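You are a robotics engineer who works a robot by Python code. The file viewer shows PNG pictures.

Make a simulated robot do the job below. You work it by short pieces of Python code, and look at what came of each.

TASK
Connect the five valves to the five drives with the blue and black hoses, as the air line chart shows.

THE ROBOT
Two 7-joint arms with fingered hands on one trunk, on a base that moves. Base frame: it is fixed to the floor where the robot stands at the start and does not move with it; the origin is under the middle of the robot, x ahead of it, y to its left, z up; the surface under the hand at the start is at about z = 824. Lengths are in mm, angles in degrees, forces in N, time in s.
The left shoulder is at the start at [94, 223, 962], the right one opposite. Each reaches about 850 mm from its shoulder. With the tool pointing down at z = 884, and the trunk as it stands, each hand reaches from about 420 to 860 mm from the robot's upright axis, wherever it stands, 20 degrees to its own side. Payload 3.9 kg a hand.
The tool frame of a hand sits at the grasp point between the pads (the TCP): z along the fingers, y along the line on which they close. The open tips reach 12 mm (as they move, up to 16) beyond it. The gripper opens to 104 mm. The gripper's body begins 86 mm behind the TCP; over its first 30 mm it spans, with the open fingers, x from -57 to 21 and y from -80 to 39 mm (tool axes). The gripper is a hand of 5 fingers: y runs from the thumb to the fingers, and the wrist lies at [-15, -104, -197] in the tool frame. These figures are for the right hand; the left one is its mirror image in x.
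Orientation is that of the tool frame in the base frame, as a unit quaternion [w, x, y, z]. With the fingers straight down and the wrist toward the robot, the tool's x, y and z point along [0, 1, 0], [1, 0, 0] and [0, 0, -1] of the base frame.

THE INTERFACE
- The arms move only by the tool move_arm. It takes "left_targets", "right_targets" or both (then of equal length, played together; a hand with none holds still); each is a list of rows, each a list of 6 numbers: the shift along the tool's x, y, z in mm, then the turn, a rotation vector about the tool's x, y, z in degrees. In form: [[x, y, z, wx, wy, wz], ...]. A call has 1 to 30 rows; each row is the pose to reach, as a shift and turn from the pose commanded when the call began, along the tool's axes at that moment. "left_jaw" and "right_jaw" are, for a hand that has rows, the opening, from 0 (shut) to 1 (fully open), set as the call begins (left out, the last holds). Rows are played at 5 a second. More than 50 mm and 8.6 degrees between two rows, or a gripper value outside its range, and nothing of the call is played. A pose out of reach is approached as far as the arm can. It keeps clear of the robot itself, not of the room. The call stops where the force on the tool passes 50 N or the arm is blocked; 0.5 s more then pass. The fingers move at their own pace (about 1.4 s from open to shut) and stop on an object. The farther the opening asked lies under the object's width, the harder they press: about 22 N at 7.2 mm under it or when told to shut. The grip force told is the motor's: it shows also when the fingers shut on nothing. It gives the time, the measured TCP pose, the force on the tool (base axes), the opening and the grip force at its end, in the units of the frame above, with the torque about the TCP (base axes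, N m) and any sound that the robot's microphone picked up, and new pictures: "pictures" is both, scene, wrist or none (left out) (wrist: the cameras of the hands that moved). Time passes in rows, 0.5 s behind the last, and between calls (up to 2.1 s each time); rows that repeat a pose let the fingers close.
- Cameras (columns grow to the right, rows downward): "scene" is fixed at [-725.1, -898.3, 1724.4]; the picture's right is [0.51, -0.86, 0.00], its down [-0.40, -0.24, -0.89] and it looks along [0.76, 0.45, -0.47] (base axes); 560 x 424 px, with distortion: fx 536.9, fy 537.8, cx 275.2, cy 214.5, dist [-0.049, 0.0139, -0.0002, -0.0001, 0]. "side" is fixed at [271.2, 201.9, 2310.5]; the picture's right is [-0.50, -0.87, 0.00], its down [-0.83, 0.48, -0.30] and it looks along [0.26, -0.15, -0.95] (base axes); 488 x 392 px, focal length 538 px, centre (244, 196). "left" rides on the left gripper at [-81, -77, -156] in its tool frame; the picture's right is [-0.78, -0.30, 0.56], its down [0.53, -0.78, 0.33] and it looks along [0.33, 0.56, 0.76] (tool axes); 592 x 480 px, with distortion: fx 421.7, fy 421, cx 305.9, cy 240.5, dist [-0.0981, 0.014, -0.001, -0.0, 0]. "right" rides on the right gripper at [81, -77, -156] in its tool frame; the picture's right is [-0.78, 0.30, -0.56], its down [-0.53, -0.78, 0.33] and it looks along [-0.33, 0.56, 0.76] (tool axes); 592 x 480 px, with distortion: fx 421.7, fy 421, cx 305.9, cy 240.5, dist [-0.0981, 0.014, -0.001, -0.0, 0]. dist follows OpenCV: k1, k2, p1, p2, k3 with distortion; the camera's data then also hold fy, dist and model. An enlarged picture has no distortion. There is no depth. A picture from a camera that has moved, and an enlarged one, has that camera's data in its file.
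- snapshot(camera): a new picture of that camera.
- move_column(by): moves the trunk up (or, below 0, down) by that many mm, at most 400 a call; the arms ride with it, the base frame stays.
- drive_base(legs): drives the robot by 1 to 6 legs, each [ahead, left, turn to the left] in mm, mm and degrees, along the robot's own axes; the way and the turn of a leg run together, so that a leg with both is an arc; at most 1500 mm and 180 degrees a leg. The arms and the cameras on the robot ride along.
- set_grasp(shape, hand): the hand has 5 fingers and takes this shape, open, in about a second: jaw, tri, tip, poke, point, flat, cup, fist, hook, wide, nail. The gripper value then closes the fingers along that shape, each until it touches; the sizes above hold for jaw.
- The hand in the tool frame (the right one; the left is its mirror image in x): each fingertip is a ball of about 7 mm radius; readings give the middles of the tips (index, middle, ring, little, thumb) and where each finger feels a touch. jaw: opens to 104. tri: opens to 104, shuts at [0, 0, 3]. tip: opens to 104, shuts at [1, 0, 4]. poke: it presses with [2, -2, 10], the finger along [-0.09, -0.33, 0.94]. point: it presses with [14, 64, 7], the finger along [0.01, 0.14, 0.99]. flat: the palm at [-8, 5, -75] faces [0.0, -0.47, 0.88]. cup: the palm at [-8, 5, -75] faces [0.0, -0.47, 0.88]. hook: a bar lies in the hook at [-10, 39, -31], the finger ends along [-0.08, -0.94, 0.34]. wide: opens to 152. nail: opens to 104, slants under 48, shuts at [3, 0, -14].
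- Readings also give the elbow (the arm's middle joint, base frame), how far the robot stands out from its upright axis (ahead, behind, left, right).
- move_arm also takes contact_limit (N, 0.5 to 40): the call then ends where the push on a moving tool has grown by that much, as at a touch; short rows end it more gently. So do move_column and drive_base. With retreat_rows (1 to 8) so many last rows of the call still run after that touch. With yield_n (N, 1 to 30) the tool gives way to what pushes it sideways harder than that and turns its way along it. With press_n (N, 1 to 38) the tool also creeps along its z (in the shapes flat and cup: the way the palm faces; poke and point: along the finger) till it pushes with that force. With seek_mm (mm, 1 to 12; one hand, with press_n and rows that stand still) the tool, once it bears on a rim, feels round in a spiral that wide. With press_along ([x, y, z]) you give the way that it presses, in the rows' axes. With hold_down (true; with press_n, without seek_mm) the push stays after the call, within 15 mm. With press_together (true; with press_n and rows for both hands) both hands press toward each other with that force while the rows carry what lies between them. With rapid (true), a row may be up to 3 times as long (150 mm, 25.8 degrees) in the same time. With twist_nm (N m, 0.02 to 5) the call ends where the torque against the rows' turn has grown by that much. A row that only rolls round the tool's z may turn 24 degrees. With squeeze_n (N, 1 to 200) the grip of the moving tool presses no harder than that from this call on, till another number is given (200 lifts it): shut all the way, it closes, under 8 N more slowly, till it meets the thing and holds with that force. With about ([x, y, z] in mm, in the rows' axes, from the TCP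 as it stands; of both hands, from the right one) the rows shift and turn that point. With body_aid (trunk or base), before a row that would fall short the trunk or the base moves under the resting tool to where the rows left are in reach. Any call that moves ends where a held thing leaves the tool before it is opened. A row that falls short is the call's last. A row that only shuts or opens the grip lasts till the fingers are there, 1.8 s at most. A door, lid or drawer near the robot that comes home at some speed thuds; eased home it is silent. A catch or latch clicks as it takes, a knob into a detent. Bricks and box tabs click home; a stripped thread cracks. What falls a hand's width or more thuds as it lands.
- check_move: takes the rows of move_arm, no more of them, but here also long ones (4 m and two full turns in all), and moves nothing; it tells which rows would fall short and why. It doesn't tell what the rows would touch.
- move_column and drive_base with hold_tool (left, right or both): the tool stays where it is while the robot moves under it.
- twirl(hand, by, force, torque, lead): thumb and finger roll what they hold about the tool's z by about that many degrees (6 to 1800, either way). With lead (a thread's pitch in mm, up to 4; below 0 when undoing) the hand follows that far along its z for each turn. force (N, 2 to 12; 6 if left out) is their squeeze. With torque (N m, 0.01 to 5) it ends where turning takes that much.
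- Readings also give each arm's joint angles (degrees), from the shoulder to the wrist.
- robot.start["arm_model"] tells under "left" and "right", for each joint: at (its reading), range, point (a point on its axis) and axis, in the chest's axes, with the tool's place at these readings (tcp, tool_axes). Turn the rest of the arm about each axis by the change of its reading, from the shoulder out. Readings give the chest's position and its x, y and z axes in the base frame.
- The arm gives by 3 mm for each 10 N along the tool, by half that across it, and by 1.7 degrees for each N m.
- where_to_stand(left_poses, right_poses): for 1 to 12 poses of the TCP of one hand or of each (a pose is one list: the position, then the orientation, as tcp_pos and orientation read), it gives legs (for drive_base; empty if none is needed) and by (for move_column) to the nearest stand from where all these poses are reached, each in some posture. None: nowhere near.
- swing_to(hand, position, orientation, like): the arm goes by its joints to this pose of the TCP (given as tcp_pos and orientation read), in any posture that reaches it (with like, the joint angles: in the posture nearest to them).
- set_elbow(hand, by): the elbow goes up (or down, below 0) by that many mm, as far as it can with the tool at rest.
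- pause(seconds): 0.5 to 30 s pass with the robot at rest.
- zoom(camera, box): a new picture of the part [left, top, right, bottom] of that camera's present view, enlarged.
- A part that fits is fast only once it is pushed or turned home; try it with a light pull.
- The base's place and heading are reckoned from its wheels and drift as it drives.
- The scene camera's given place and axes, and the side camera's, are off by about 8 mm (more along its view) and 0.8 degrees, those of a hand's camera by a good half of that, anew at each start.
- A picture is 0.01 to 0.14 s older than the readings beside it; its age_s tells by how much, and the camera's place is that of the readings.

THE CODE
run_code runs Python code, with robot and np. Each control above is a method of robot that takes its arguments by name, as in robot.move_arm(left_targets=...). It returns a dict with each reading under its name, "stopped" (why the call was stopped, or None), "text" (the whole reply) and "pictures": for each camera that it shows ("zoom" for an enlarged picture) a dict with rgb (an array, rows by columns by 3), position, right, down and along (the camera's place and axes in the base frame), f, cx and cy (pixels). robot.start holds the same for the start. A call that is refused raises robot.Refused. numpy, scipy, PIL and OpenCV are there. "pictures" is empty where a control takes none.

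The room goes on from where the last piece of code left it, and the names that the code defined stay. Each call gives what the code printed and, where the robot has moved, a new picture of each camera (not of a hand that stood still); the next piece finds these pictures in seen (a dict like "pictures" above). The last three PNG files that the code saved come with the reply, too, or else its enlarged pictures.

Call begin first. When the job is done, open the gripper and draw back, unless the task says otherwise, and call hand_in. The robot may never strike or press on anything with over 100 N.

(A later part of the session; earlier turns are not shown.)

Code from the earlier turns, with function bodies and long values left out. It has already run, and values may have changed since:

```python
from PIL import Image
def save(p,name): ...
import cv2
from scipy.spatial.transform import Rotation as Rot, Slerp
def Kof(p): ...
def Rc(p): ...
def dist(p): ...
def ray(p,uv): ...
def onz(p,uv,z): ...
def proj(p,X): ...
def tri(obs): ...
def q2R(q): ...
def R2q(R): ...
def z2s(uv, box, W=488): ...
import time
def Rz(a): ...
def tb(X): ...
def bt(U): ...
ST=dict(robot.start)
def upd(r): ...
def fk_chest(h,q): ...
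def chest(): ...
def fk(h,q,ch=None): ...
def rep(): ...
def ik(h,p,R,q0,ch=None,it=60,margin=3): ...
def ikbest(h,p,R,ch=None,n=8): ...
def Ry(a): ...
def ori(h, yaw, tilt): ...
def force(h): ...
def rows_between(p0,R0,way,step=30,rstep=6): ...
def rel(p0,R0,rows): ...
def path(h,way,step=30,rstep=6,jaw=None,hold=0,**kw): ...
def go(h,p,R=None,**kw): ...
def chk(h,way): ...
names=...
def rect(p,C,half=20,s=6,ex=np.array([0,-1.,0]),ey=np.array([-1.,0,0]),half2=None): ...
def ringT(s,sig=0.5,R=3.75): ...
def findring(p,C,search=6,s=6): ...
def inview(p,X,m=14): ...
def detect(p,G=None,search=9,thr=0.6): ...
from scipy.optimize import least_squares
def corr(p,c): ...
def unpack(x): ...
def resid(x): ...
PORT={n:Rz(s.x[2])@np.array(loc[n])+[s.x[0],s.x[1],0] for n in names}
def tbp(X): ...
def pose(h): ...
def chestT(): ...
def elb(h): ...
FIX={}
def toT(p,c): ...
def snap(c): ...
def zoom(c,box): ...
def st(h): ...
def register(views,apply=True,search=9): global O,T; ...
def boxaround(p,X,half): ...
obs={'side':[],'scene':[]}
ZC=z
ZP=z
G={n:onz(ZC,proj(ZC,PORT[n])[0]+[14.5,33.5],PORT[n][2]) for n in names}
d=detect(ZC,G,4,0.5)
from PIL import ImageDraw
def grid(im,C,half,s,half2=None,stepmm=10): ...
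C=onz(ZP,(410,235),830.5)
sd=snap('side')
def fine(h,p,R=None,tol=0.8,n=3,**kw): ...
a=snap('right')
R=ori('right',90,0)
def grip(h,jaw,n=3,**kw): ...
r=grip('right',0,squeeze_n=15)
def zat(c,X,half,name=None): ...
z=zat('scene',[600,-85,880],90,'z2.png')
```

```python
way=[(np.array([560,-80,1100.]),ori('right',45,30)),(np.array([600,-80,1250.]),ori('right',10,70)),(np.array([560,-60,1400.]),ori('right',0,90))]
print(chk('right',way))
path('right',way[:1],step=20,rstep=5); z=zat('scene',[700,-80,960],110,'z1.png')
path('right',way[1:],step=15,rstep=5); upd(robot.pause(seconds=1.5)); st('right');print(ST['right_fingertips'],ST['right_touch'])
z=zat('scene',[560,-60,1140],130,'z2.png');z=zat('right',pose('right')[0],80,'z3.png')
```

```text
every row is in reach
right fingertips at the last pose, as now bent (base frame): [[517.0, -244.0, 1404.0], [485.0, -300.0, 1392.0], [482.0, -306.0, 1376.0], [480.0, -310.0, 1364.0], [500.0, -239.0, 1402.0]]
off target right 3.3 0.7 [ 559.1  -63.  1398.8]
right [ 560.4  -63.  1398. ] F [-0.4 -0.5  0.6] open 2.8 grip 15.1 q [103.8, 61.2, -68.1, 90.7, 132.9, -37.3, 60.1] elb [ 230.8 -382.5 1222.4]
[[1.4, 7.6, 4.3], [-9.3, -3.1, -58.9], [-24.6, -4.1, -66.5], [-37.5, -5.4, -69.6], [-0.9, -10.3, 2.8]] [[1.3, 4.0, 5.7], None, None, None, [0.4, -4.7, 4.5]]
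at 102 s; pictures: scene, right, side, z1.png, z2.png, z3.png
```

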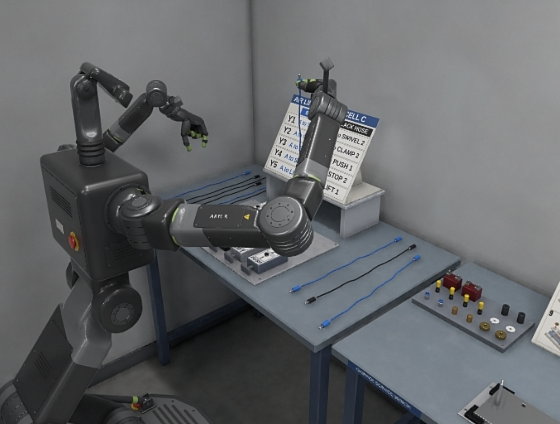

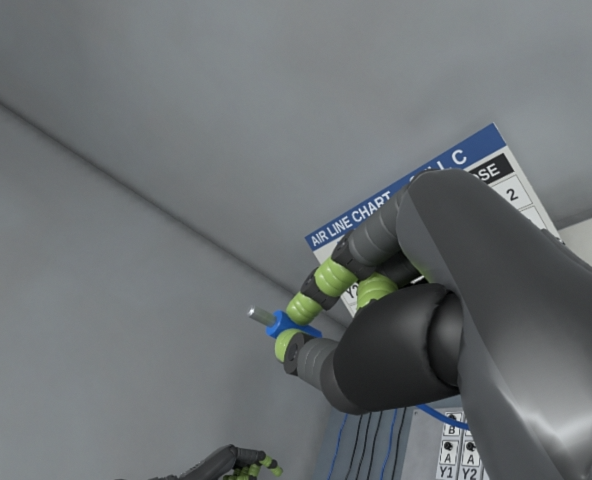

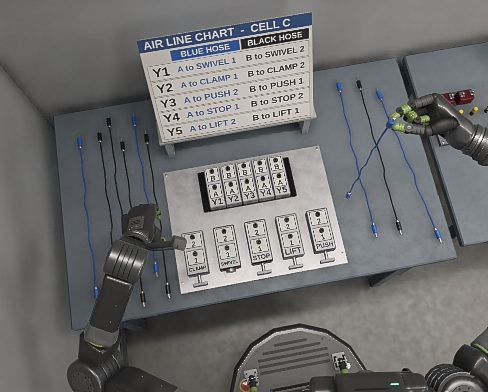

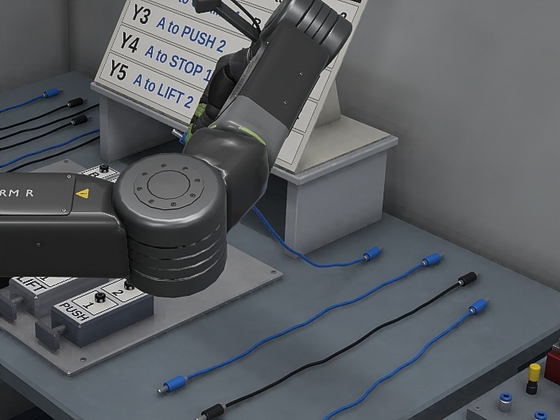

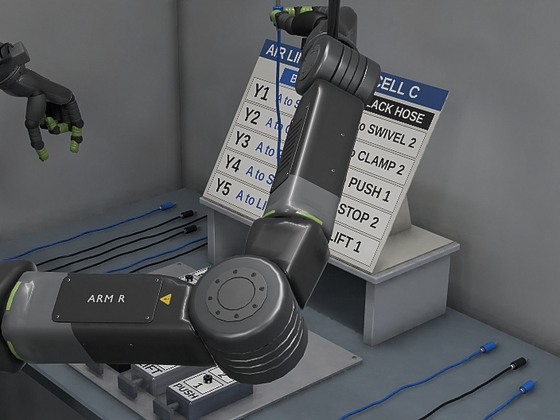

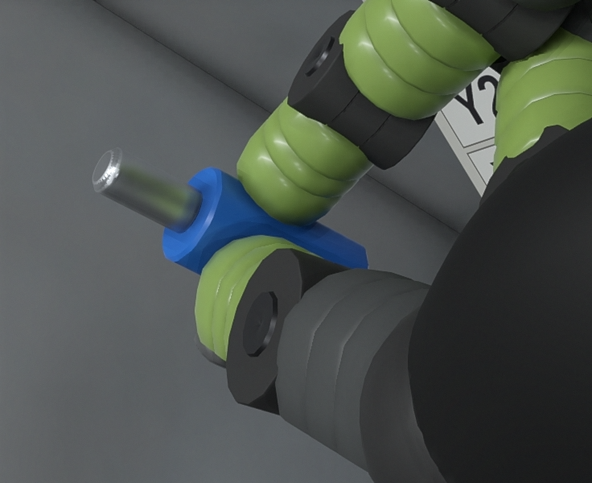

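```python
way=[(np.array([520,-40,1450.]),ori('right',0,90)),(np.array([450,160,1470.]),ori('right',0,90))]
print(chk('right',way))
path('right',way,step=12,rstep=5)
RL=ori('left',0,22)
print(chk('left',[([450,260,1010],RL)]))
go('left',[450,260,1010],RL,jaw=0.35)
upd(robot.pause(seconds=3)); st('right');st('left')
Xg=pose('right')[0]-[0,0,470]
z1=zat('left',Xg,100,'z1.png');z2=zat('side',Xg,42,'z2.png');z3=zat('scene',Xg,47,'z3.png')
```

```text
every row is in reach
right fingertips at the last pose, as now bent (base frame): [[487.0, 1.0, 1473.0], [455.0, -55.0, 1463.0], [452.0, -61.0, 1447.0], [449.0, -64.0, 1435.0], [470.0, 6.0, 1473.0]]
off target right 3.2 0.5 [ 448.8  161.2 1472.7]
every row is in reach
left fingertips at the last pose, as now bent (base frame): [[537.0, 83.0, 1005.0], [516.0, 120.0, 1049.0], [519.0, 138.0, 1051.0], [523.0, 151.0, 1052.0], [483.0, 103.0, 1006.0]]
right [ 450.5  162.  1471.8] F [ 0.  0. -1.] open 2.6 grip 5.3 q [140.4, 41.2, -93.8, 107.5, 82.3, -23.5, 139.5] elb [ 238.1 -306.8 1368.9]
left [ 449.4  259.6 1009.4] F [-0.1 -0.8 -0.1] open 35.7 grip 0.0 q [43.7, 44.4, -28.6, 134.3, 52.5, -92.9, 65.5] elb [ 237.3  566.2 1006. ]
at 113 s; pictures: scene, right, left, side, z1.png, z2.png, z3.png
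```

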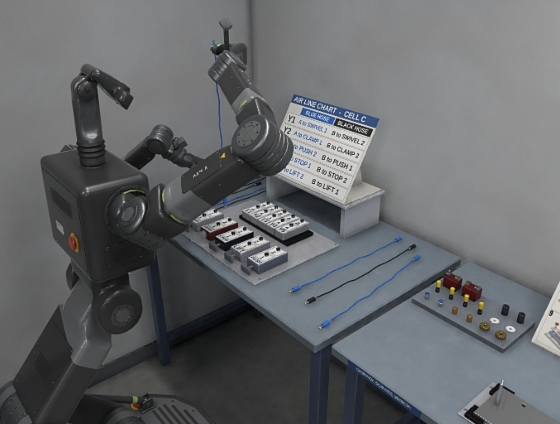

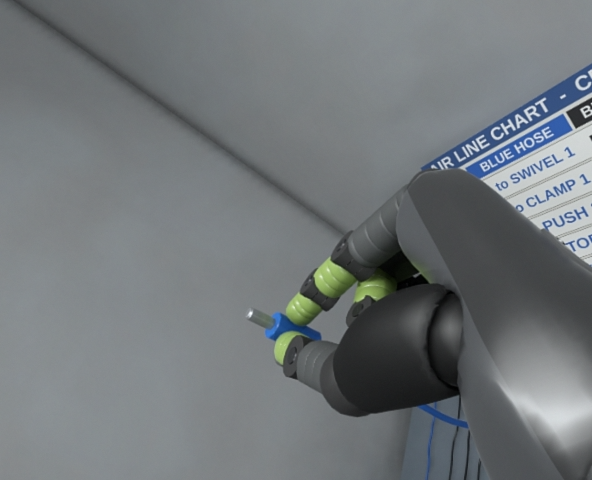

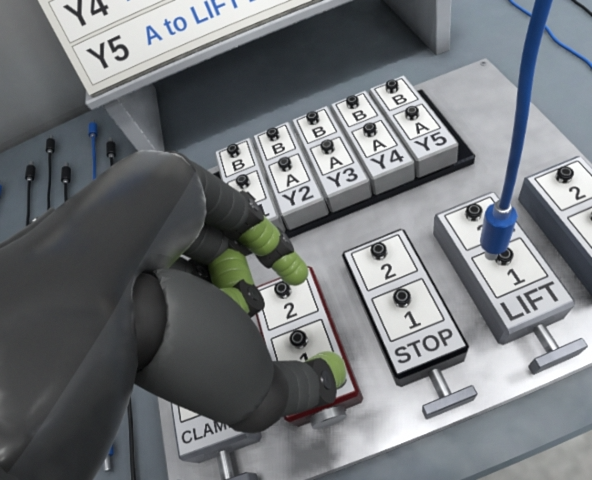

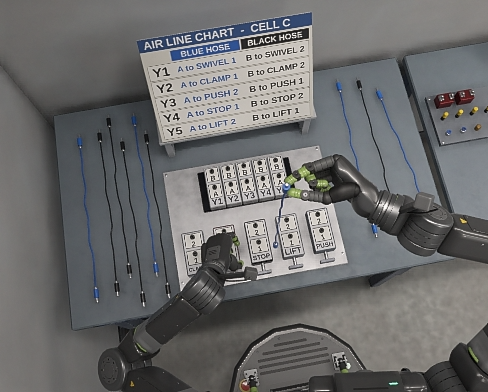

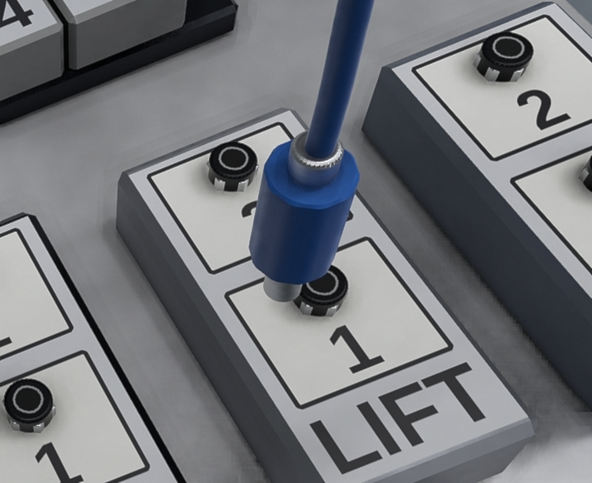

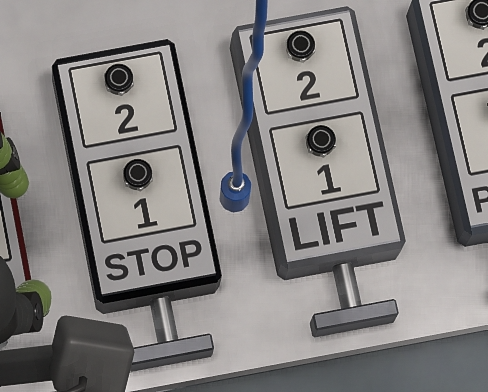

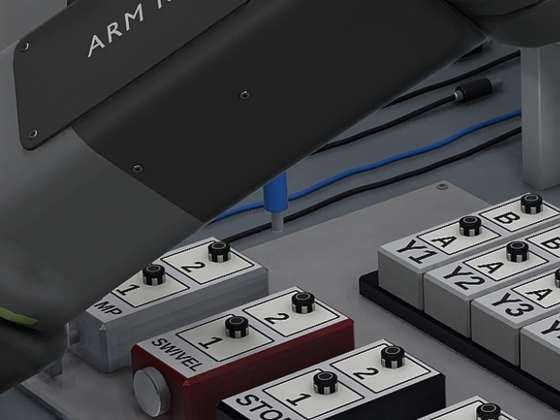

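```python
from scipy.ndimage import map_coordinates
def unit(v): v=np.array(v,float); return v/np.linalg.norm(v,axis=-1,keepdims=True)
RS,LS,RT,LT=6.5,12.0,3.0,13.5
def contour(p,C,A):
    # C,A: (N,3). returns pts (N,M,3), outward dirs (N,M,3), kind (M)
    w=unit(p['position']-C); ca=(w*A).sum(1,keepdims=True); e1=unit(w-ca*A); e2=np.cross(A,e1); sa=np.sqrt(1-ca**2)
    ax=unit(A-ca*w) # axis direction across the view
    P=[];N=[];K=[];sg=np.sign(ca)
    for s in(1,-1):
        for t in np.linspace(-11,11,9): P.append(C+t*A+s*RS*e2);N.append(s*e2);K.append(0)
        for t in np.linspace(14,24.5,5): P.append(C+t*A+s*RT*e2);N.append(s*e2);K.append(2)
        for t in (-13.5,-15.5,-17): P.append(C+t*A+s*3.5*e2);N.append(s*e2);K.append(3)
    for end in(1,-1):
        for ph in np.radians([-70,-55,-40,40,55,70]+([-20,0,20])):
            side=-sg*end
            P.append(C+end*LS*A+RS*(np.sin(ph)*e2+np.cos(ph)*side*e1))
            N.append(unit(np.sin(ph)*e2*np.maximum(np.abs(ca),.05)+np.cos(ph)*end*ax));K.append(1 if abs(ph)>.5 else 4)
    for ph in np.radians([-45,-20,0,20,45]):
        P.append(C+(LS+LT-.6)*A+(RT-.2)*(np.sin(ph)*e2-np.cos(ph)*sg*e1)+.4*ax*sa);N.append(unit(np.sin(ph)*e2*.7+np.cos(ph)*ax));K.append(2)
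    P=np.stack(P,1);N=np.stack(N,1);K=np.array(K)
    # hidden by own sleeve
    rel_=P-C[:,None];t=(rel_*A[:,None]).sum(2)
    hid=((K==2)[None]&(ca<0)&((t-LS)*sa<RS*.85*np.abs(ca)-(rel_*e1[:,None]).sum(2)*np.abs(ca)))|((K==3)[None]&(ca>0)&((-t-LS)*sa<RS*.85*np.abs(ca)))
    return P,N,K,~hid
def pj(p,X):
    Xc=(X-p['position'])@Rc(p); return Xc[...,0]/Xc[...,2]*p['f']+p['cx'],Xc[...,1]/Xc[...,2]*p['f']+p['cy']
def prep(p,col):
    im=p['rgb'].astype(np.float32);r,g,b=im[...,0],im[...,1],im[...,2]
    if col=='blue': L=np.clip(((b-r)/(b+r+20)-.14)/.16,0,1)
    else: L=np.clip((72-im.max(2))/36,0,1)
    G=((g-b)/(g+b+10)>.12).astype(np.float32)
    G=cv2.dilate(G,np.ones((5,5)))
    p['L']=cv2.GaussianBlur(L,(0,0),.8);p['G']=G;p['I']=cv2.GaussianBlur(np.sqrt(im),(0,0),.8)
    if p.get('mask') is not None: p['G']=np.maximum(G,p['mask'])
def samp(im,x,y):
    return cv2.remap(im,x.astype(np.float32),y.astype(np.float32),cv2.INTER_LINEAR,borderMode=cv2.BORDER_REPLICATE)
def score(views,C,A,d):
    tot=0
    for p in views:
        P,N,K,vis=contour(p,C,A)
        px=np.linalg.norm(C[0]-p['position'])/p['f']; dd=max(d,1.2*px)
        xi,yi=pj(p,P-dd*N);xo,yo=pj(p,P+dd*N)
        Li,Lo=samp(p['L'],xi,yi),samp(p['L'],xo,yo)
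        g=np.linalg.norm(samp(p['I'],xi,yi)-samp(p['I'],xo,yo),axis=2); g=g/(g+1.5)
        s=np.where((K<=1)|(K==4),(Li-Lo)*.7+.3*Li+g*Li*.8,g*(1-.7*Li))
        occ=np.maximum(samp(p['G'],xi,yi),samp(p['G'],xo,yo))
        s=s*(1-occ)+.45*occ; s=np.where(vis,s,.35)
        tot=tot+(s*np.array([1,1,1,.5,.6])[K]).mean(1)*p.get('w',1)
    return tot/sum(p.get('w',1) for p in views)
def fitplug(views,col,C0,A0,sC=8,sA=8,prior=None,seed=0,n=1500):
    for p in views: prep(p,col)
    rg=np.random.default_rng(seed);A0=unit(A0);b1=unit(np.cross(A0,[.3,.5,.8] if abs(A0@unit([.3,.5,.8]))<.9 else [1,0,0]));b2=np.cross(A0,b1)
    def par(X): return np.array(C0)+X[:,:3],unit(A0+np.radians(X[:,3:4])*b1+np.radians(X[:,4:5])*b2)
    s0=np.r_[np.ones(3)*sC,sA,sA].astype(float)
    X=rg.normal(size=(n*5,5))*s0
    for d in [2.5,2.5,2,1.5,1.2,1,.8,.6,.5,.4,.35,.3,.3,.3]:
        C,A=par(X);s=score(views,C,A,d)-.004*((X/s0)**2).sum(1)
        if prior: s=s-prior(C,A)
        o=np.argsort(-s)[:60];E=X[o];best=X[o[0]];bs=s[o[0]]
        cov=np.cov(E.T)*.6+np.diag([.05,.05,.05,.15,.15])**2
        X=np.vstack([E,E[rg.integers(0,30,n)]+rg.multivariate_normal(np.zeros(5),cov,n)])
    C,A=par(E[:10].mean(0)[None]);return C[0],A[0],float(bs)
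def overlay(views,C,A,name='z1.png',half=26,size=300):
    ims=[]
    for p in views:
        P,N,K,vis=contour(p,C[None],A[None]);x,y=pj(p,P);cx,cy=pj(p,C+4*A)
        hp=half*p['f']/np.linalg.norm(C-p['position']);k=size/2/hp
        M=np.array([[k,0,size/2-k*cx],[0,k,size/2-k*cy]]);im=cv2.warpAffine(p['rgb'],M,(size,size),flags=cv2.INTER_CUBIC)
        im=(255*(im/255.)**.75).astype(np.uint8)
        for a,b,v in zip(x[0],y[0],vis[0]):
            if v: cv2.circle(im,(int(round((k*(a-cx)+size/2)*8)),int(round((k*(b-cy)+size/2)*8))),9,(255,60,0),-1,cv2.LINE_AA,3)
        ims.append(im)
    Image.fromarray(np.hstack(ims)).save(name)
t0=time.time()
def f3(v): return np.round(v,3).tolist()
for vs in([z1],[z1,z2],[z1,z2,z3]):
    C,A,s=fitplug(vs,'blue',Xg,[0,0,-1],12,8);print(C,f3(A),round(s,2),time.time()-t0)
overlay([z1,z2,z3],C,A)
```

```text
[ 453.9  163.5 1006.6] [-0.02, -0.007, -1.0] 0.75 1.2765288352966309
[ 450.9  166.6 1012.9] [0.031, -0.028, -0.999] 0.6 3.187262535095215
[ 450.7  166.8 1013.5] [0.033, -0.025, -0.999] 0.56 6.044187307357788
at 113 s; pictures: z1.png
```

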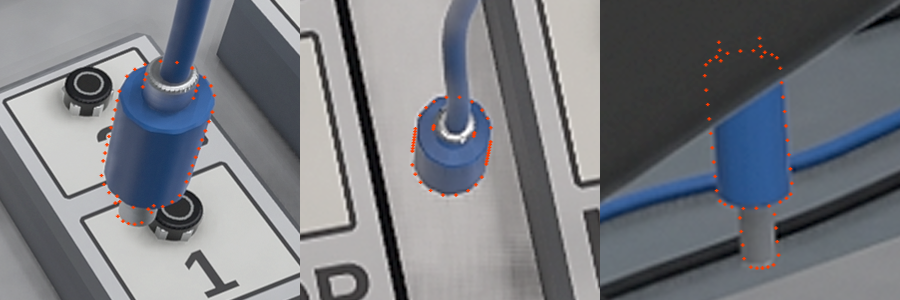

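```python
for RS,LS in [(6.5,12),(6.3,12),(6.1,12),(6.3,11.5),(6.1,11.5),(5.9,11.5)]:
    c,a,s=fitplug([z1,z2,z3],'blue',C,A,2,4,n=500);c1,a1,s1=fitplug([z1],'blue',C,A,3,4,n=500);print(RS,LS,c,f3(a),round(s,3),'|',c1,round(s1,3))
RS,LS=6.3,12
for i in range(3):
    upd(robot.pause(seconds=.7));z=zat('left',C,60);print(fitplug([z],'blue',C,A,3,4,n=500),ST['right_grip_force'],ST['right_opening'])
```

```text
6.5 12 [ 450.7  166.8 1013.5] [0.033, -0.025, -0.999] 0.568 | [ 452.6  164.8 1009.4] 0.729
6.3 12 [ 450.7  166.6 1013.5] [0.014, -0.029, -0.999] 0.615 | [ 450.2  166.8 1013.9] 0.704
6.1 12 [ 450.7  166.5 1013.5] [-0.0, -0.02, -1.0] 0.625 | [ 448.7  168.1 1017.3] 0.668
6.3 11.5 [ 450.8  166.5 1013.3] [-0.002, -0.015, -1.0] 0.62 | [ 450.3  166.7 1013.7] 0.681
6.1 11.5 [ 450.8  166.4 1013.2] [-0.012, -0.013, -1.0] 0.616 | [ 448.7  168.2 1017.1] 0.722
5.9 11.5 [ 451.   166.4 1012.8] [-0.024, -0.024, -0.999] 0.588 | [ 450.4  166.3 1013.6] 0.582
(array([ 450.8,  166.3, 1013. ]), array([ 0., -0., -1.]), 0.7547135775540478) 5.1 2.6
(array([ 450.9,  166.3, 1012.9]), array([ 0., -0., -1.]), 0.7567036111729434) 5.0 2.6
(array([ 450.9,  166.3, 1012.9]), array([ 0., -0., -1.]), 0.7546921938361995) 5.7 2.6
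at 116 s; pictures: scene, side, 148_zoom.png, 151_zoom.png, 154_zoom.png
```

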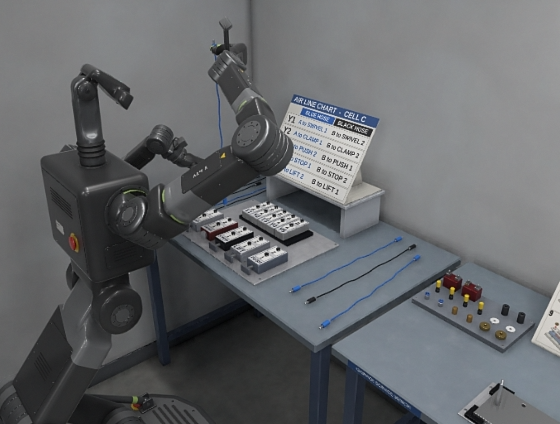

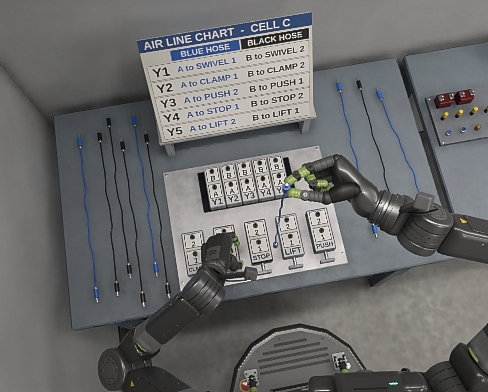

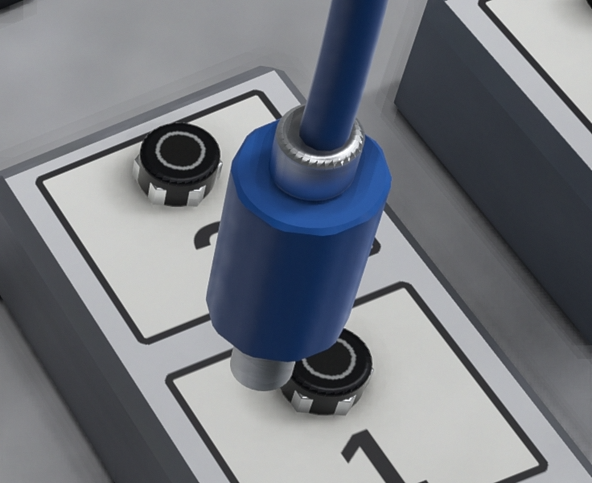

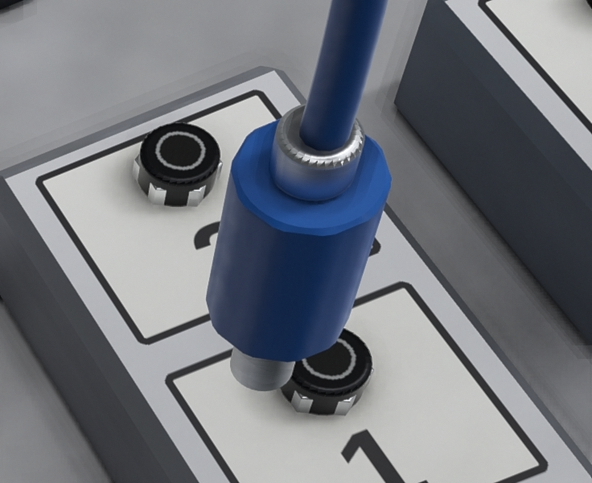

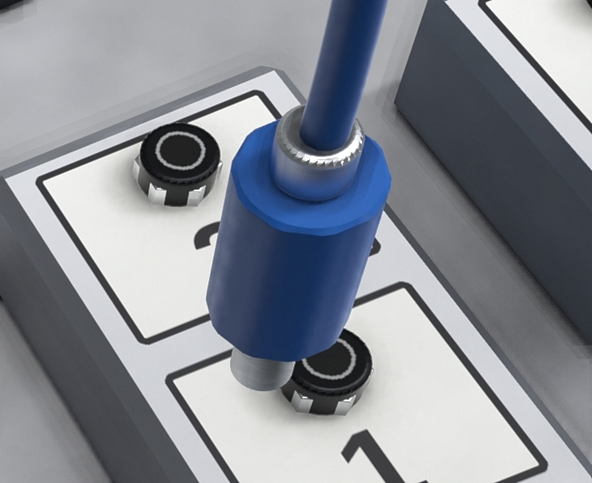

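```python
GT={'left':np.array([-.7,-.8,4.5]),'right':np.array([.7,-.8,4.5])}
C=np.array([450.9,166.3,1012.9])
h='left';R=RL
tgt=C-R@GT[h]
go(h,tgt+[0,30,0],R,step=20,jaw=0.3);fine(h,tgt+[0,30,0],R)
go(h,tgt,R,step=8);print(fine(h,tgt,R,tol=.6))
def intool(h,C,A):
    p,R=pose(h);return R.T@(C-p),R.T@A
za=zat(h,C,70);c,a,s=fitplug([za],'blue',C,[0,0,-1],3,4,n=500);print(c,f3(a),s,intool(h,c,a),ST[h+'_fingertips'])
overlay([za],c,a,'z1.png',size=400,half=35)
```

```text
[-0.4 -0.3 -1.3]
[ 452.7  169.5 1015.2] [0.326, 0.054, -0.944] 0.7396679319348357 (array([ 1.3,  1.4, -0.2]), array([0.4, 0.3, 0.9])) [[-0.6, 22.8, 4.3], [8.9, -4.4, -47.5], [25.3, -7.0, -55.3], [36.8, -7.4, -61.5], [-0.2, -24.0, 3.3]]
at 120 s; pictures: scene, left, side, z1.png
```

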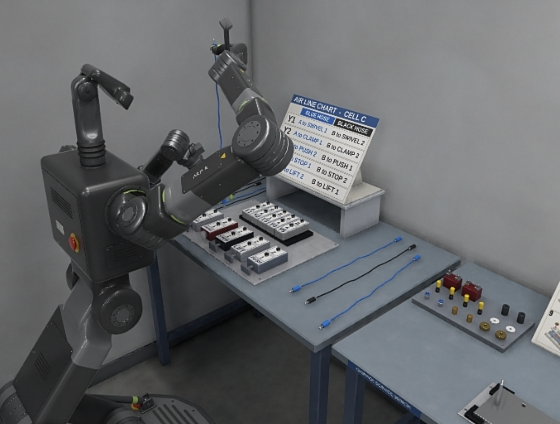

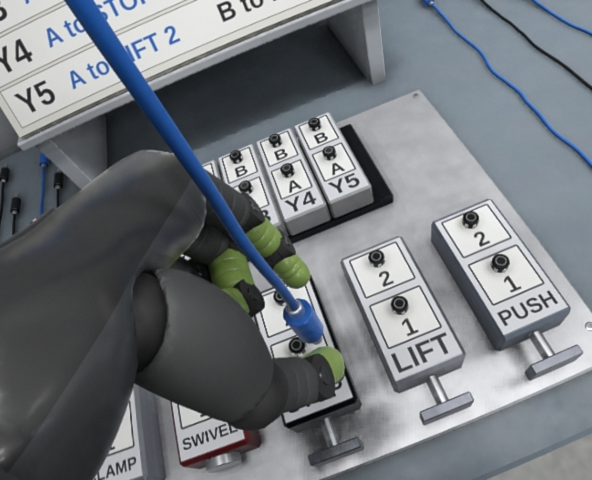

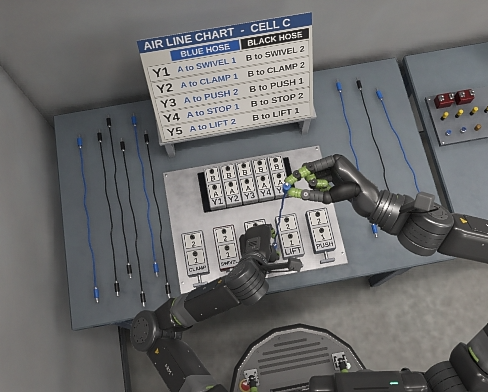

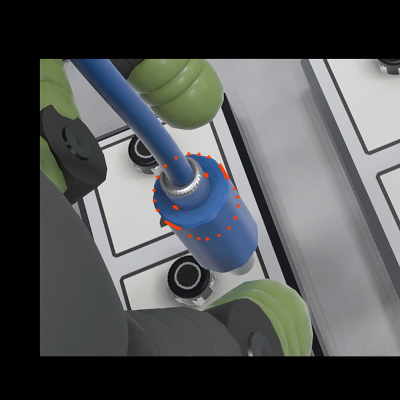

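```python
def score(views,C,A,d):
    tot=0
    for p in views:
        P,N,K,vis=contour(p,C,A)
        px=np.linalg.norm(C[0]-p['position'])/p['f']; dd=max(d,1.2*px)
        w=unit(p['position']-C);ca=np.abs((w*A).sum(1,keepdims=True));sa=np.sqrt(1-ca**2)
        xi,yi=pj(p,P-dd*N);xo,yo=pj(p,P+dd*N)
        Li,Lo=samp(p['L'],xi,yi),samp(p['L'],xo,yo)
        g=np.linalg.norm(samp(p['I'],xi,yi)-samp(p['I'],xo,yo),axis=2); g=g/(g+1.5)
        s=np.where((K<=1)|(K==4),(Li-Lo)*.7+.3*Li+g*Li*.8-.45,g*(1-.9*Li)-.25)
        occ=np.maximum(samp(p['G'],xi,yi),samp(p['G'],xo,yo))
        s=s*(1-occ)*vis
        wt=np.array([2.7,1.7,2.2,1.2,1.5])[K][None]*np.where((K==1)|(K==4),.5+.5*ca,np.where(np.arange(len(K))>=len(K)-5,.5,sa))
        tot=tot+(s*wt).sum(1)/80*p.get('w',1)
    return tot/sum(p.get('w',1) for p in views)
print(fitplug([za],'blue',C,[0,0,-1],3,4,n=500))
for i in range(2):
    upd(robot.pause(seconds=1));za=zat(h,C,70);zb=zat('side',C,42)
    for vs in([za],[za,zb]):
        c,a,s=fitplug(vs,'blue',C,[0,0,-1],3,4,n=500);print(c,f3(a),s,intool(h,c,a))
overlay([za,zb],c,a,'z1.png',size=400,half=35)
```

```text
(array([ 451.5,  169.4, 1010.3]), array([-0., -0., -1.]), 0.32545198269727804)
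[ 451.4  169.4 1010.4] [-0.011, -0.02, -1.0] 0.3237676465310979 (array([3.1, 0.1, 4.3]), array([ 0.4, -0. ,  0.9]))
[ 450.   169.2 1013. ] [0.013, -0.015, -1.0] 0.17057957906777607 (array([ 1.9, -1.3,  1.9]), array([0.4, 0. , 0.9]))
[ 451.7  170.1 1009.9] [-0.019, -0.014, -1.0] 0.3257569121833656 (array([3.8, 0.3, 4.5]), array([ 0.4, -0. ,  0.9]))
[ 450.3  169.8 1012.9] [0.006, -0.005, -1.0] 0.174778814509592 (array([ 2.4, -1.1,  1.8]), array([0.4, 0. , 0.9]))
at 122 s; pictures: scene, side, z1.png
```

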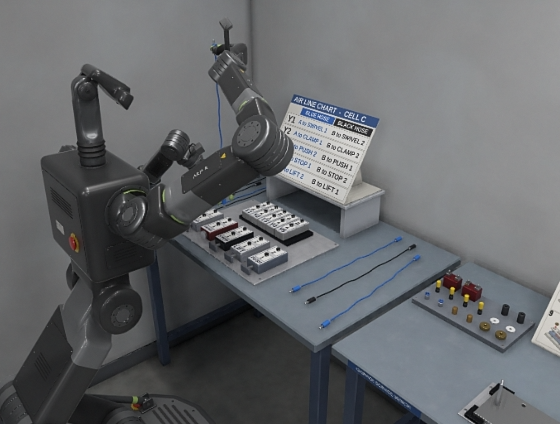

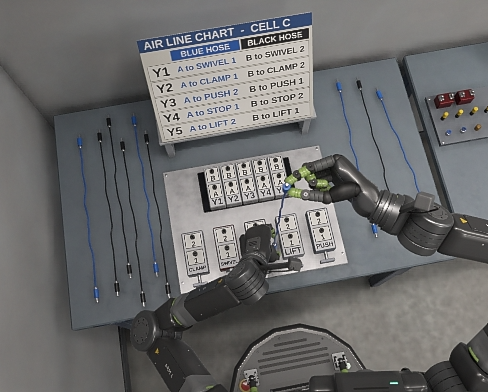

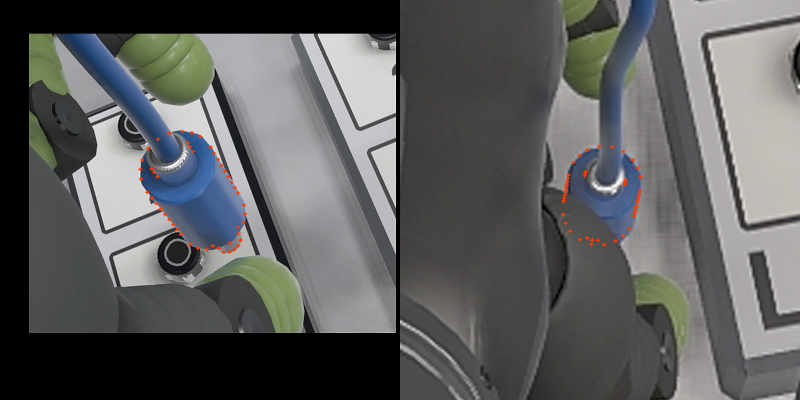

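```python
st('right')
def shift(h,d,rv=(0,0,0),n=2,**kw):
    return upd(robot.move_arm(**{h+'_targets':[[float(x) for x in np.r_[d,rv]]]*n},**kw))
def servo(h,col,C,A,tol=.7,n=4,G=None):
    G=GT[h] if G is None else G
    for i in range(n):
        z=zat(h,C,70);C,A,s=fitplug([z],col,C,A,2.5,4,n=500);ct,at=intool(h,C,A)
        e=ct-G; ep=e-(e@at)*at
        print('  servo',ct,f3(at),round(s,2))
        if abs(ep[0])<tol and abs(e[1])<1.3 and abs(e@at)<2: break
        shift(h,e);upd(robot.pause(seconds=.5))
    return C,A,z
C,A,z=servo(h,'blue',c,[0,0,-1])
r=grip(h,0,n=4,squeeze_n=15);st(h);print(ST[h+'_fingertips'],ST[h+'_touch'])
za=zat(h,C,70);c,a,s=fitplug([za],'blue',C,A,2,4,n=500);print(c,f3(a),s,intool(h,c,a))
zb=zat('scene',C,47);zc=zat('side',C,42)
overlay([za,zb,zc],c,a,'z1.png',size=330,half=35)
```

```text
right [ 449.6  161.1 1472.6] F [ 0.4 -0.2  0.6] open 2.2 grip 4.7 q [140.4, 41.2, -93.8, 107.5, 82.3, -23.5, 139.5] elb [ 238.1 -306.8 1368.9]
  servo [3.7 0.2 4.2] [0.363, -0.022, 0.932] 0.32
  servo [0.  4.3 6.3] [0.274, -0.036, 0.961] 0.07
  servo [ 1.  -1.7  2.4] [0.225, -0.182, 0.957] 0.07
  servo [ 0.4 -1.9  0.2] [0.186, -0.31, 0.932] 0.13
left [ 455.8  175.1 1017.8] F [-0.6 -0.3  0.4] open 0.0 grip 14.8 q [52.9, 28.7, -40.6, 130.8, 42.7, -101.4, 73.0] elb [ 300.   487.8 1001.6]
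Traceback (most recent call last):
  File "code25", line 15, in <module>
    r=grip(h,0,n=4,squeeze_n=15);st(h);print(ST[h+'_fingertips'],ST[h+'_touch'])
                                                                 ~~^^^^^^^^^^^^
KeyError: 'left_touch'
at 136 s; pictures: scene, left, side, 180_zoom.png, 184_zoom.png, 188_zoom.png
```

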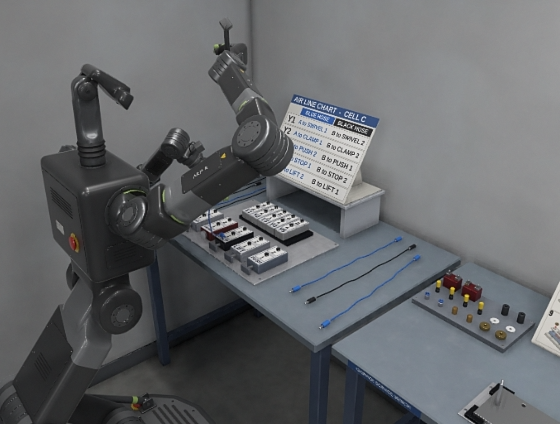

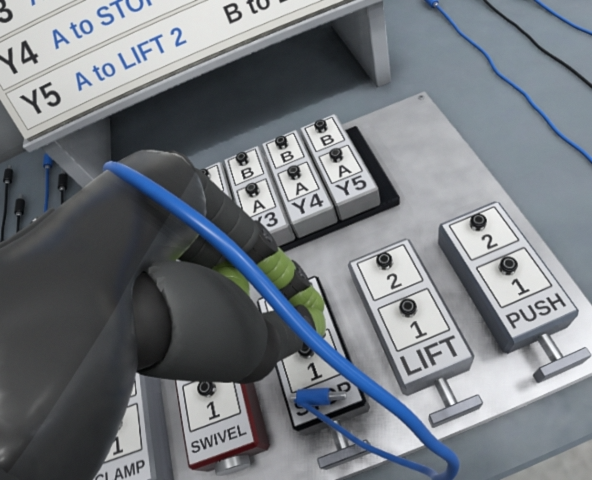

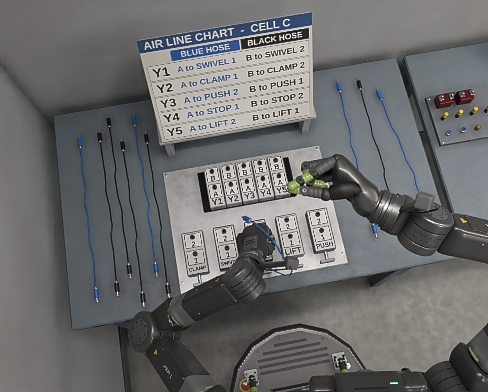

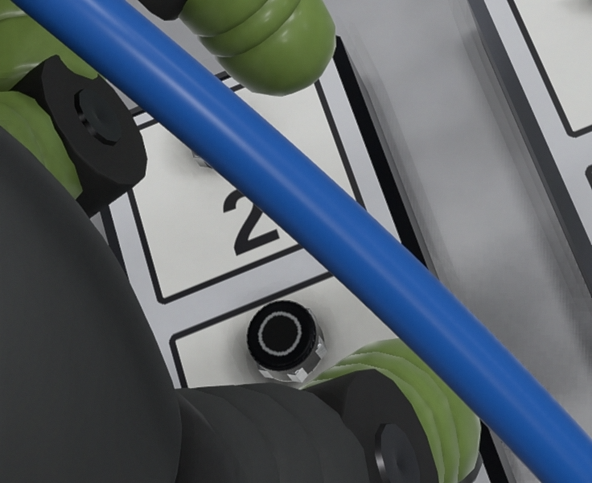

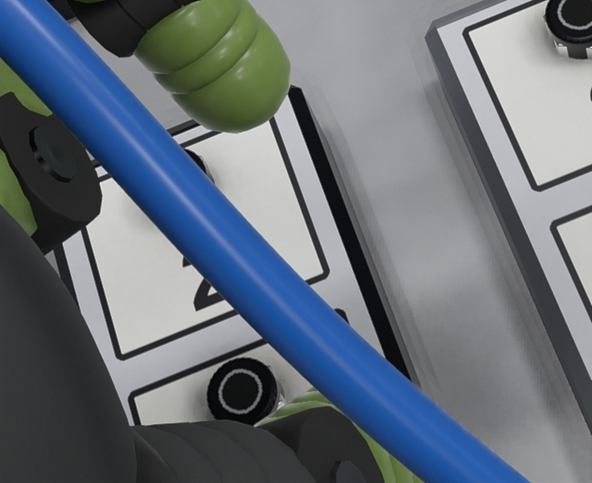

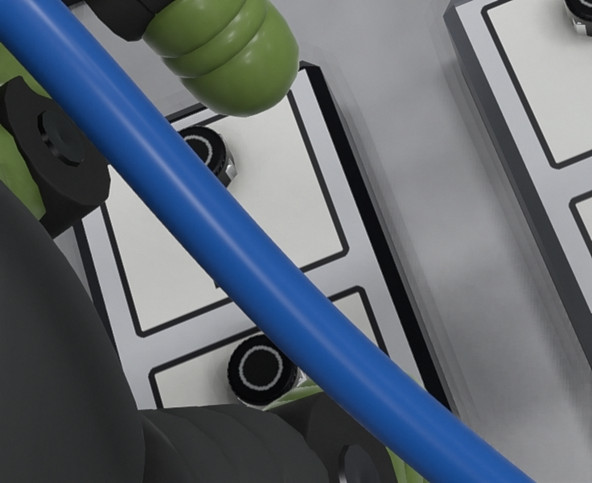

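```python
import os,glob
print(sorted(os.listdir('.'))[:400:6])
z2=zat('side',[450,170,950],60,'z1.png');z3=zat('scene',[450,170,970],60,'z2.png')
print(robot.pause(seconds=.5)['text'])
```

```text
['.link', 'printed.txt']
time: 140.4
left_tcp_pos: [487.8, 11.4, 1017.8]
left_orientation: [0.111, 0.803, 0.565, -0.155]
left_force: [-0.1, 0.1, 0.4]
left_mean force: [-0.28, 0.29, -0.05]
left_ft_torque: [0.0, 0.02, 0.01]
left_opening: 0.0
left_grip_force: 15.2
left_shape: tip
left_fingertips: [[-1.8, 5.1, 4.4], [9.3, -2.1, -58.7], [24.4, -4.6, -64.5], [36.6, -5.5, -70.7], [0.8, -2.4, 2.7]]
left_joint angles: [52.9, 28.7, -40.6, 130.8, 42.7, -101.4, 73.0]
left_elbow: [445.9, 358.2, 1001.6]
right_tcp_pos: [477.2, 0.4, 1472.6]
right_orientation: [-0.41, 0.58, 0.405, 0.576]
right_force: [-0.4, -0.8, 0.8]
right_mean force: [0.39, 0.13, 0.13]
right_ft_torque: [0.03, 0.0, 0.01]
right_opening: 0.0
right_grip_force: 15.2
right_shape: tip
right_fingertips: [[2.9, -0.7, 3.0], [-7.4, -4.1, -47.6], [-25.1, -7.5, -55.6], [-36.4, -8.5, -62.1], [-7.9, -2.5, 0.3]]
right_joint angles: [140.4, 41.2, -93.8, 107.5, 82.3, -23.5, 139.5]
right_elbow: [121.1, -369.6, 1368.9]
trunk travel left (down, up): [-290.0, 101.0]
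robot x, y, heading: [75.6, 95.1, -19.6]
stands out: [457.0, 373.0, 445.0, 489.0]
chest position: [61.2, 103.1, 1175.3]
chest axes: [[0.942, -0.3333, -0.0392], [0.3336, 0.9427, 0.0002], [0.0369, -0.0132, 0.9992]]
at 141 s; pictures: scene, side, z1.png, z2.png
```

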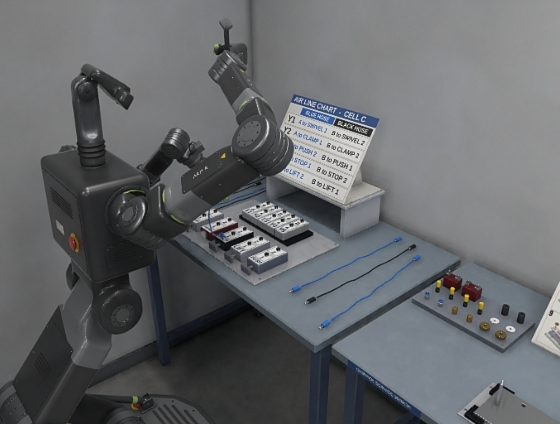

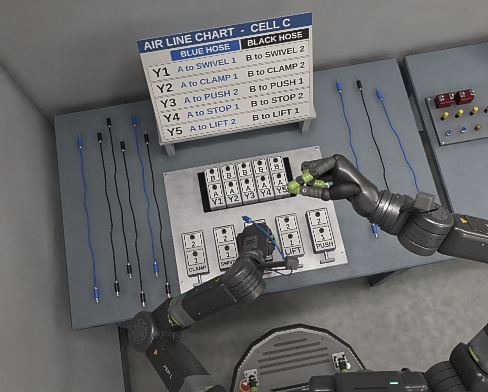

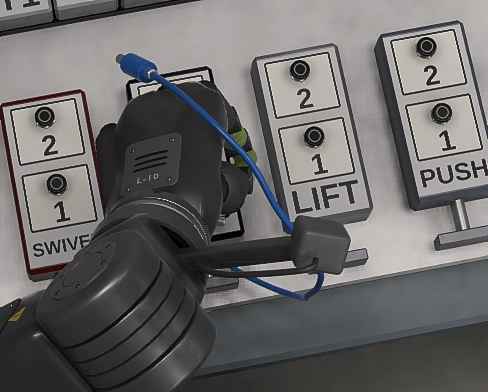

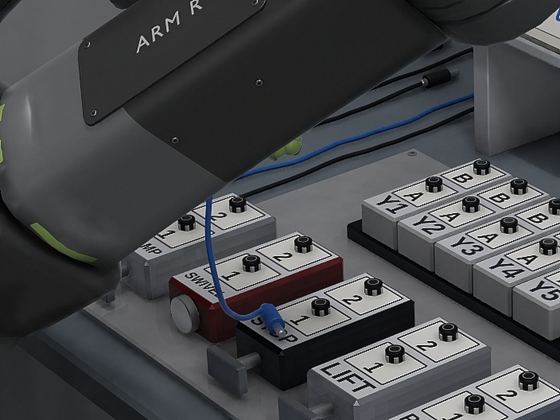

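```python
def upd(r):
    for h in('left','right'):
        if h+'_tcp_pos' in r: ST[h+'_touch']=None
    for k,v in r.items():
        if k not in('pictures',): ST[k]=v
    return r
way=[(np.array([470,-60,1400.]),ori('right',0,80)),(np.array([450,-20,1100.]),ori('right',5,60)),(np.array([410,30,980.]),ori('right',10,55))]
print(chk('right',way))
path('right',way,jaw=0.4);st('right')
a=snap('right');z1=zoom('right',[0,60,380,368]);save(z1,'z1.png')
z2=zat('side',[430,170,950],50,'z2.png');z3=zat('scene',[430,170,980],60,'z3.png')
```

```text
every row is in reach
right fingertips at the last pose, as now bent (base frame): [[396.0, -106.0, 980.0], [385.0, -152.0, 1000.0], [380.0, -168.0, 991.0], [376.0, -179.0, 985.0], [394.0, -113.0, 973.0]]
right [409.   30.6 978.6] F [-0.  -0.2  1. ] open 42.2 grip 0.0 q [81.2, 71.1, -100.0, 131.6, 55.8, -15.4, 86.8] elb [ 182.6 -407.7 1149.7]
at 149 s; pictures: scene, right, side, z1.png, z2.png, z3.png
```

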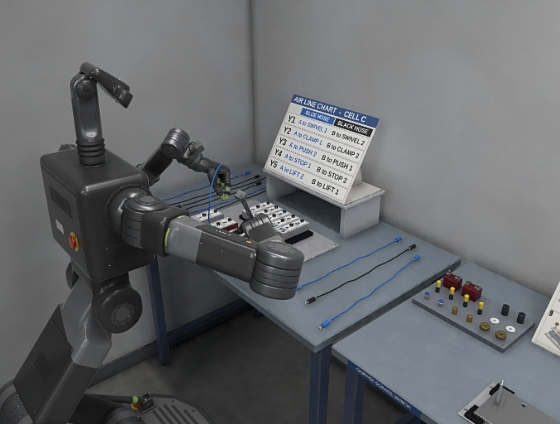

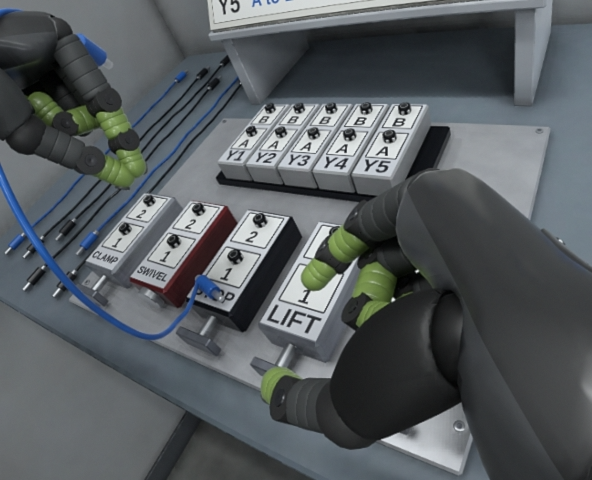

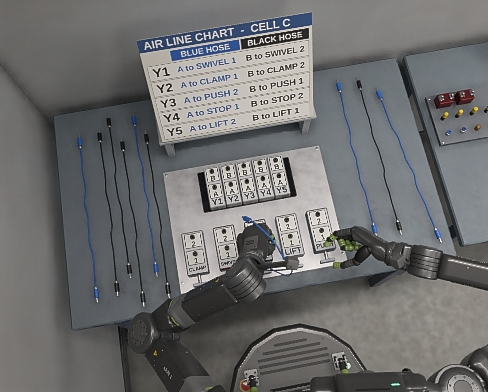

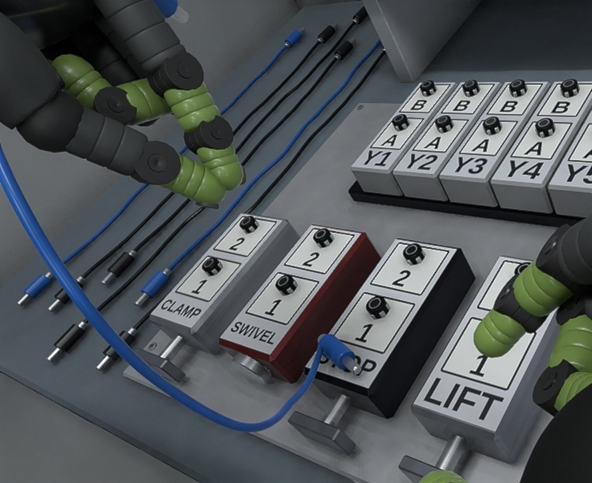

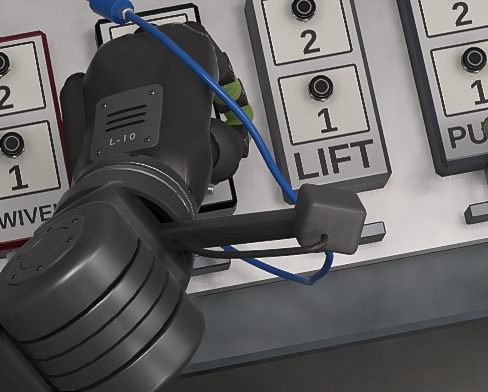

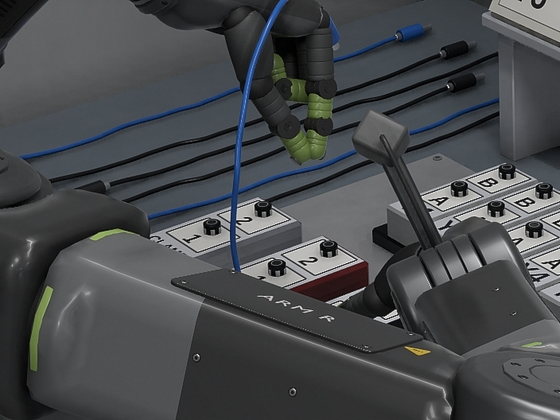

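```python
def raymatch(p,uv,others,col,rng_=(80,700)):
    o,d=ray(p,uv);t=np.arange(rng_[0],rng_[1],.5);X=o+t[:,None]*d;sc=np.ones(len(t))
    for q in others:
        prep(q,col);x,y=pj(q,X);H,W=q['L'].shape
        dt=cv2.distanceTransform((q['L']>.5).astype(np.uint8),cv2.DIST_L2,5)
        sc*=samp(dt,x[None],y[None])[0]*((x>0)&(x<W)&(y>0)&(y<H))
    out=[]
    while sc.max()>0.5 and len(out)<4:
        i=sc.argmax();out.append(X[i]);sc[max(0,i-24):i+24]=0
    return np.array(out)
HP=[]
for uv in [(5,175),(32,228),(62,275),(97,322),(140,365),(190,403),(245,427),(290,403),(310,375)]:
    print(uv,raymatch(z1,uv,[z3],'blue').tolist().__repr__()[:0],raymatch(z1,uv,[z3],'blue')[:2].round(0).tolist(),raymatch(z1,uv,[z2],'blue')[:2].round(0).tolist())
print(tri([(z1,(340,354)),(snap('left'),(313,396))]))
Image.new('RGB',(8,8)).save('n.png')
```

```text
(5, 175)  [[399.0, 157.0, 1072.0], [409.0, 206.0, 1058.0]] []
(32, 228)  [[391.0, 151.0, 1058.0], [425.0, 334.0, 992.0]] []
(62, 275)  [[385.0, 146.0, 1044.0]] [[392.0, 187.0, 1026.0]]
(97, 322)  [[380.0, 143.0, 1027.0]] [[384.0, 174.0, 1010.0], [380.0, 141.0, 1028.0]]
(140, 365)  [[378.0, 146.0, 1003.0]] [[380.0, 162.0, 993.0], [377.0, 142.0, 1005.0]]
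(190, 403)  [[378.0, 149.0, 973.0]] [[378.0, 145.0, 976.0]]
(245, 427)  [] [[384.0, 151.0, 941.0], [382.0, 139.0, 952.0]]
(290, 403)  [] [[411.0, 178.0, 901.0]]
(310, 375)  [] []
(array([460. , 203.2, 864.6]), [0.26, 0.26])
at 149 s; pictures: n.png
```

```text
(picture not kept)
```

```python
upd(robot.set_grasp(shape='tri',hand='right'))
R=ori('right',0,72);Hc=np.array([378,146,985.]);tgt=Hc-R@[0,0,0]
print(chk('right',[(tgt-R[:,2]*50,R),(tgt,R)]))
go('right',tgt-R[:,2]*50,R,jaw=0.35);go('right',tgt,R,step=10);fine('right',tgt,R);st('right')
z1=zat('right',Hc,90,'z1.png');z2=zat('scene',Hc,47,'z2.png');z3=zat('side',Hc,42,'z3.png')
```

```text
every row is in reach
right fingertips at the last pose, as now bent (base frame): [[463.0, -5.0, 993.0], [462.0, -9.0, 977.0], [379.0, -46.0, 979.0], [374.0, -54.0, 971.0], [351.0, 31.0, 985.0]]
off target right 3.1 0.4 [376.7 146.9 987.6]
right [377.5 144.7 984.1] F [-0.3  0.3  0.3] open 37.5 grip 0.1 q [41.0, 49.6, -70.8, 138.9, 0.8, -37.1, 131.9] elb [ 208.8 -342.4  997.9]
at 155 s; pictures: scene, right, side, z1.png, z2.png, z3.png
```

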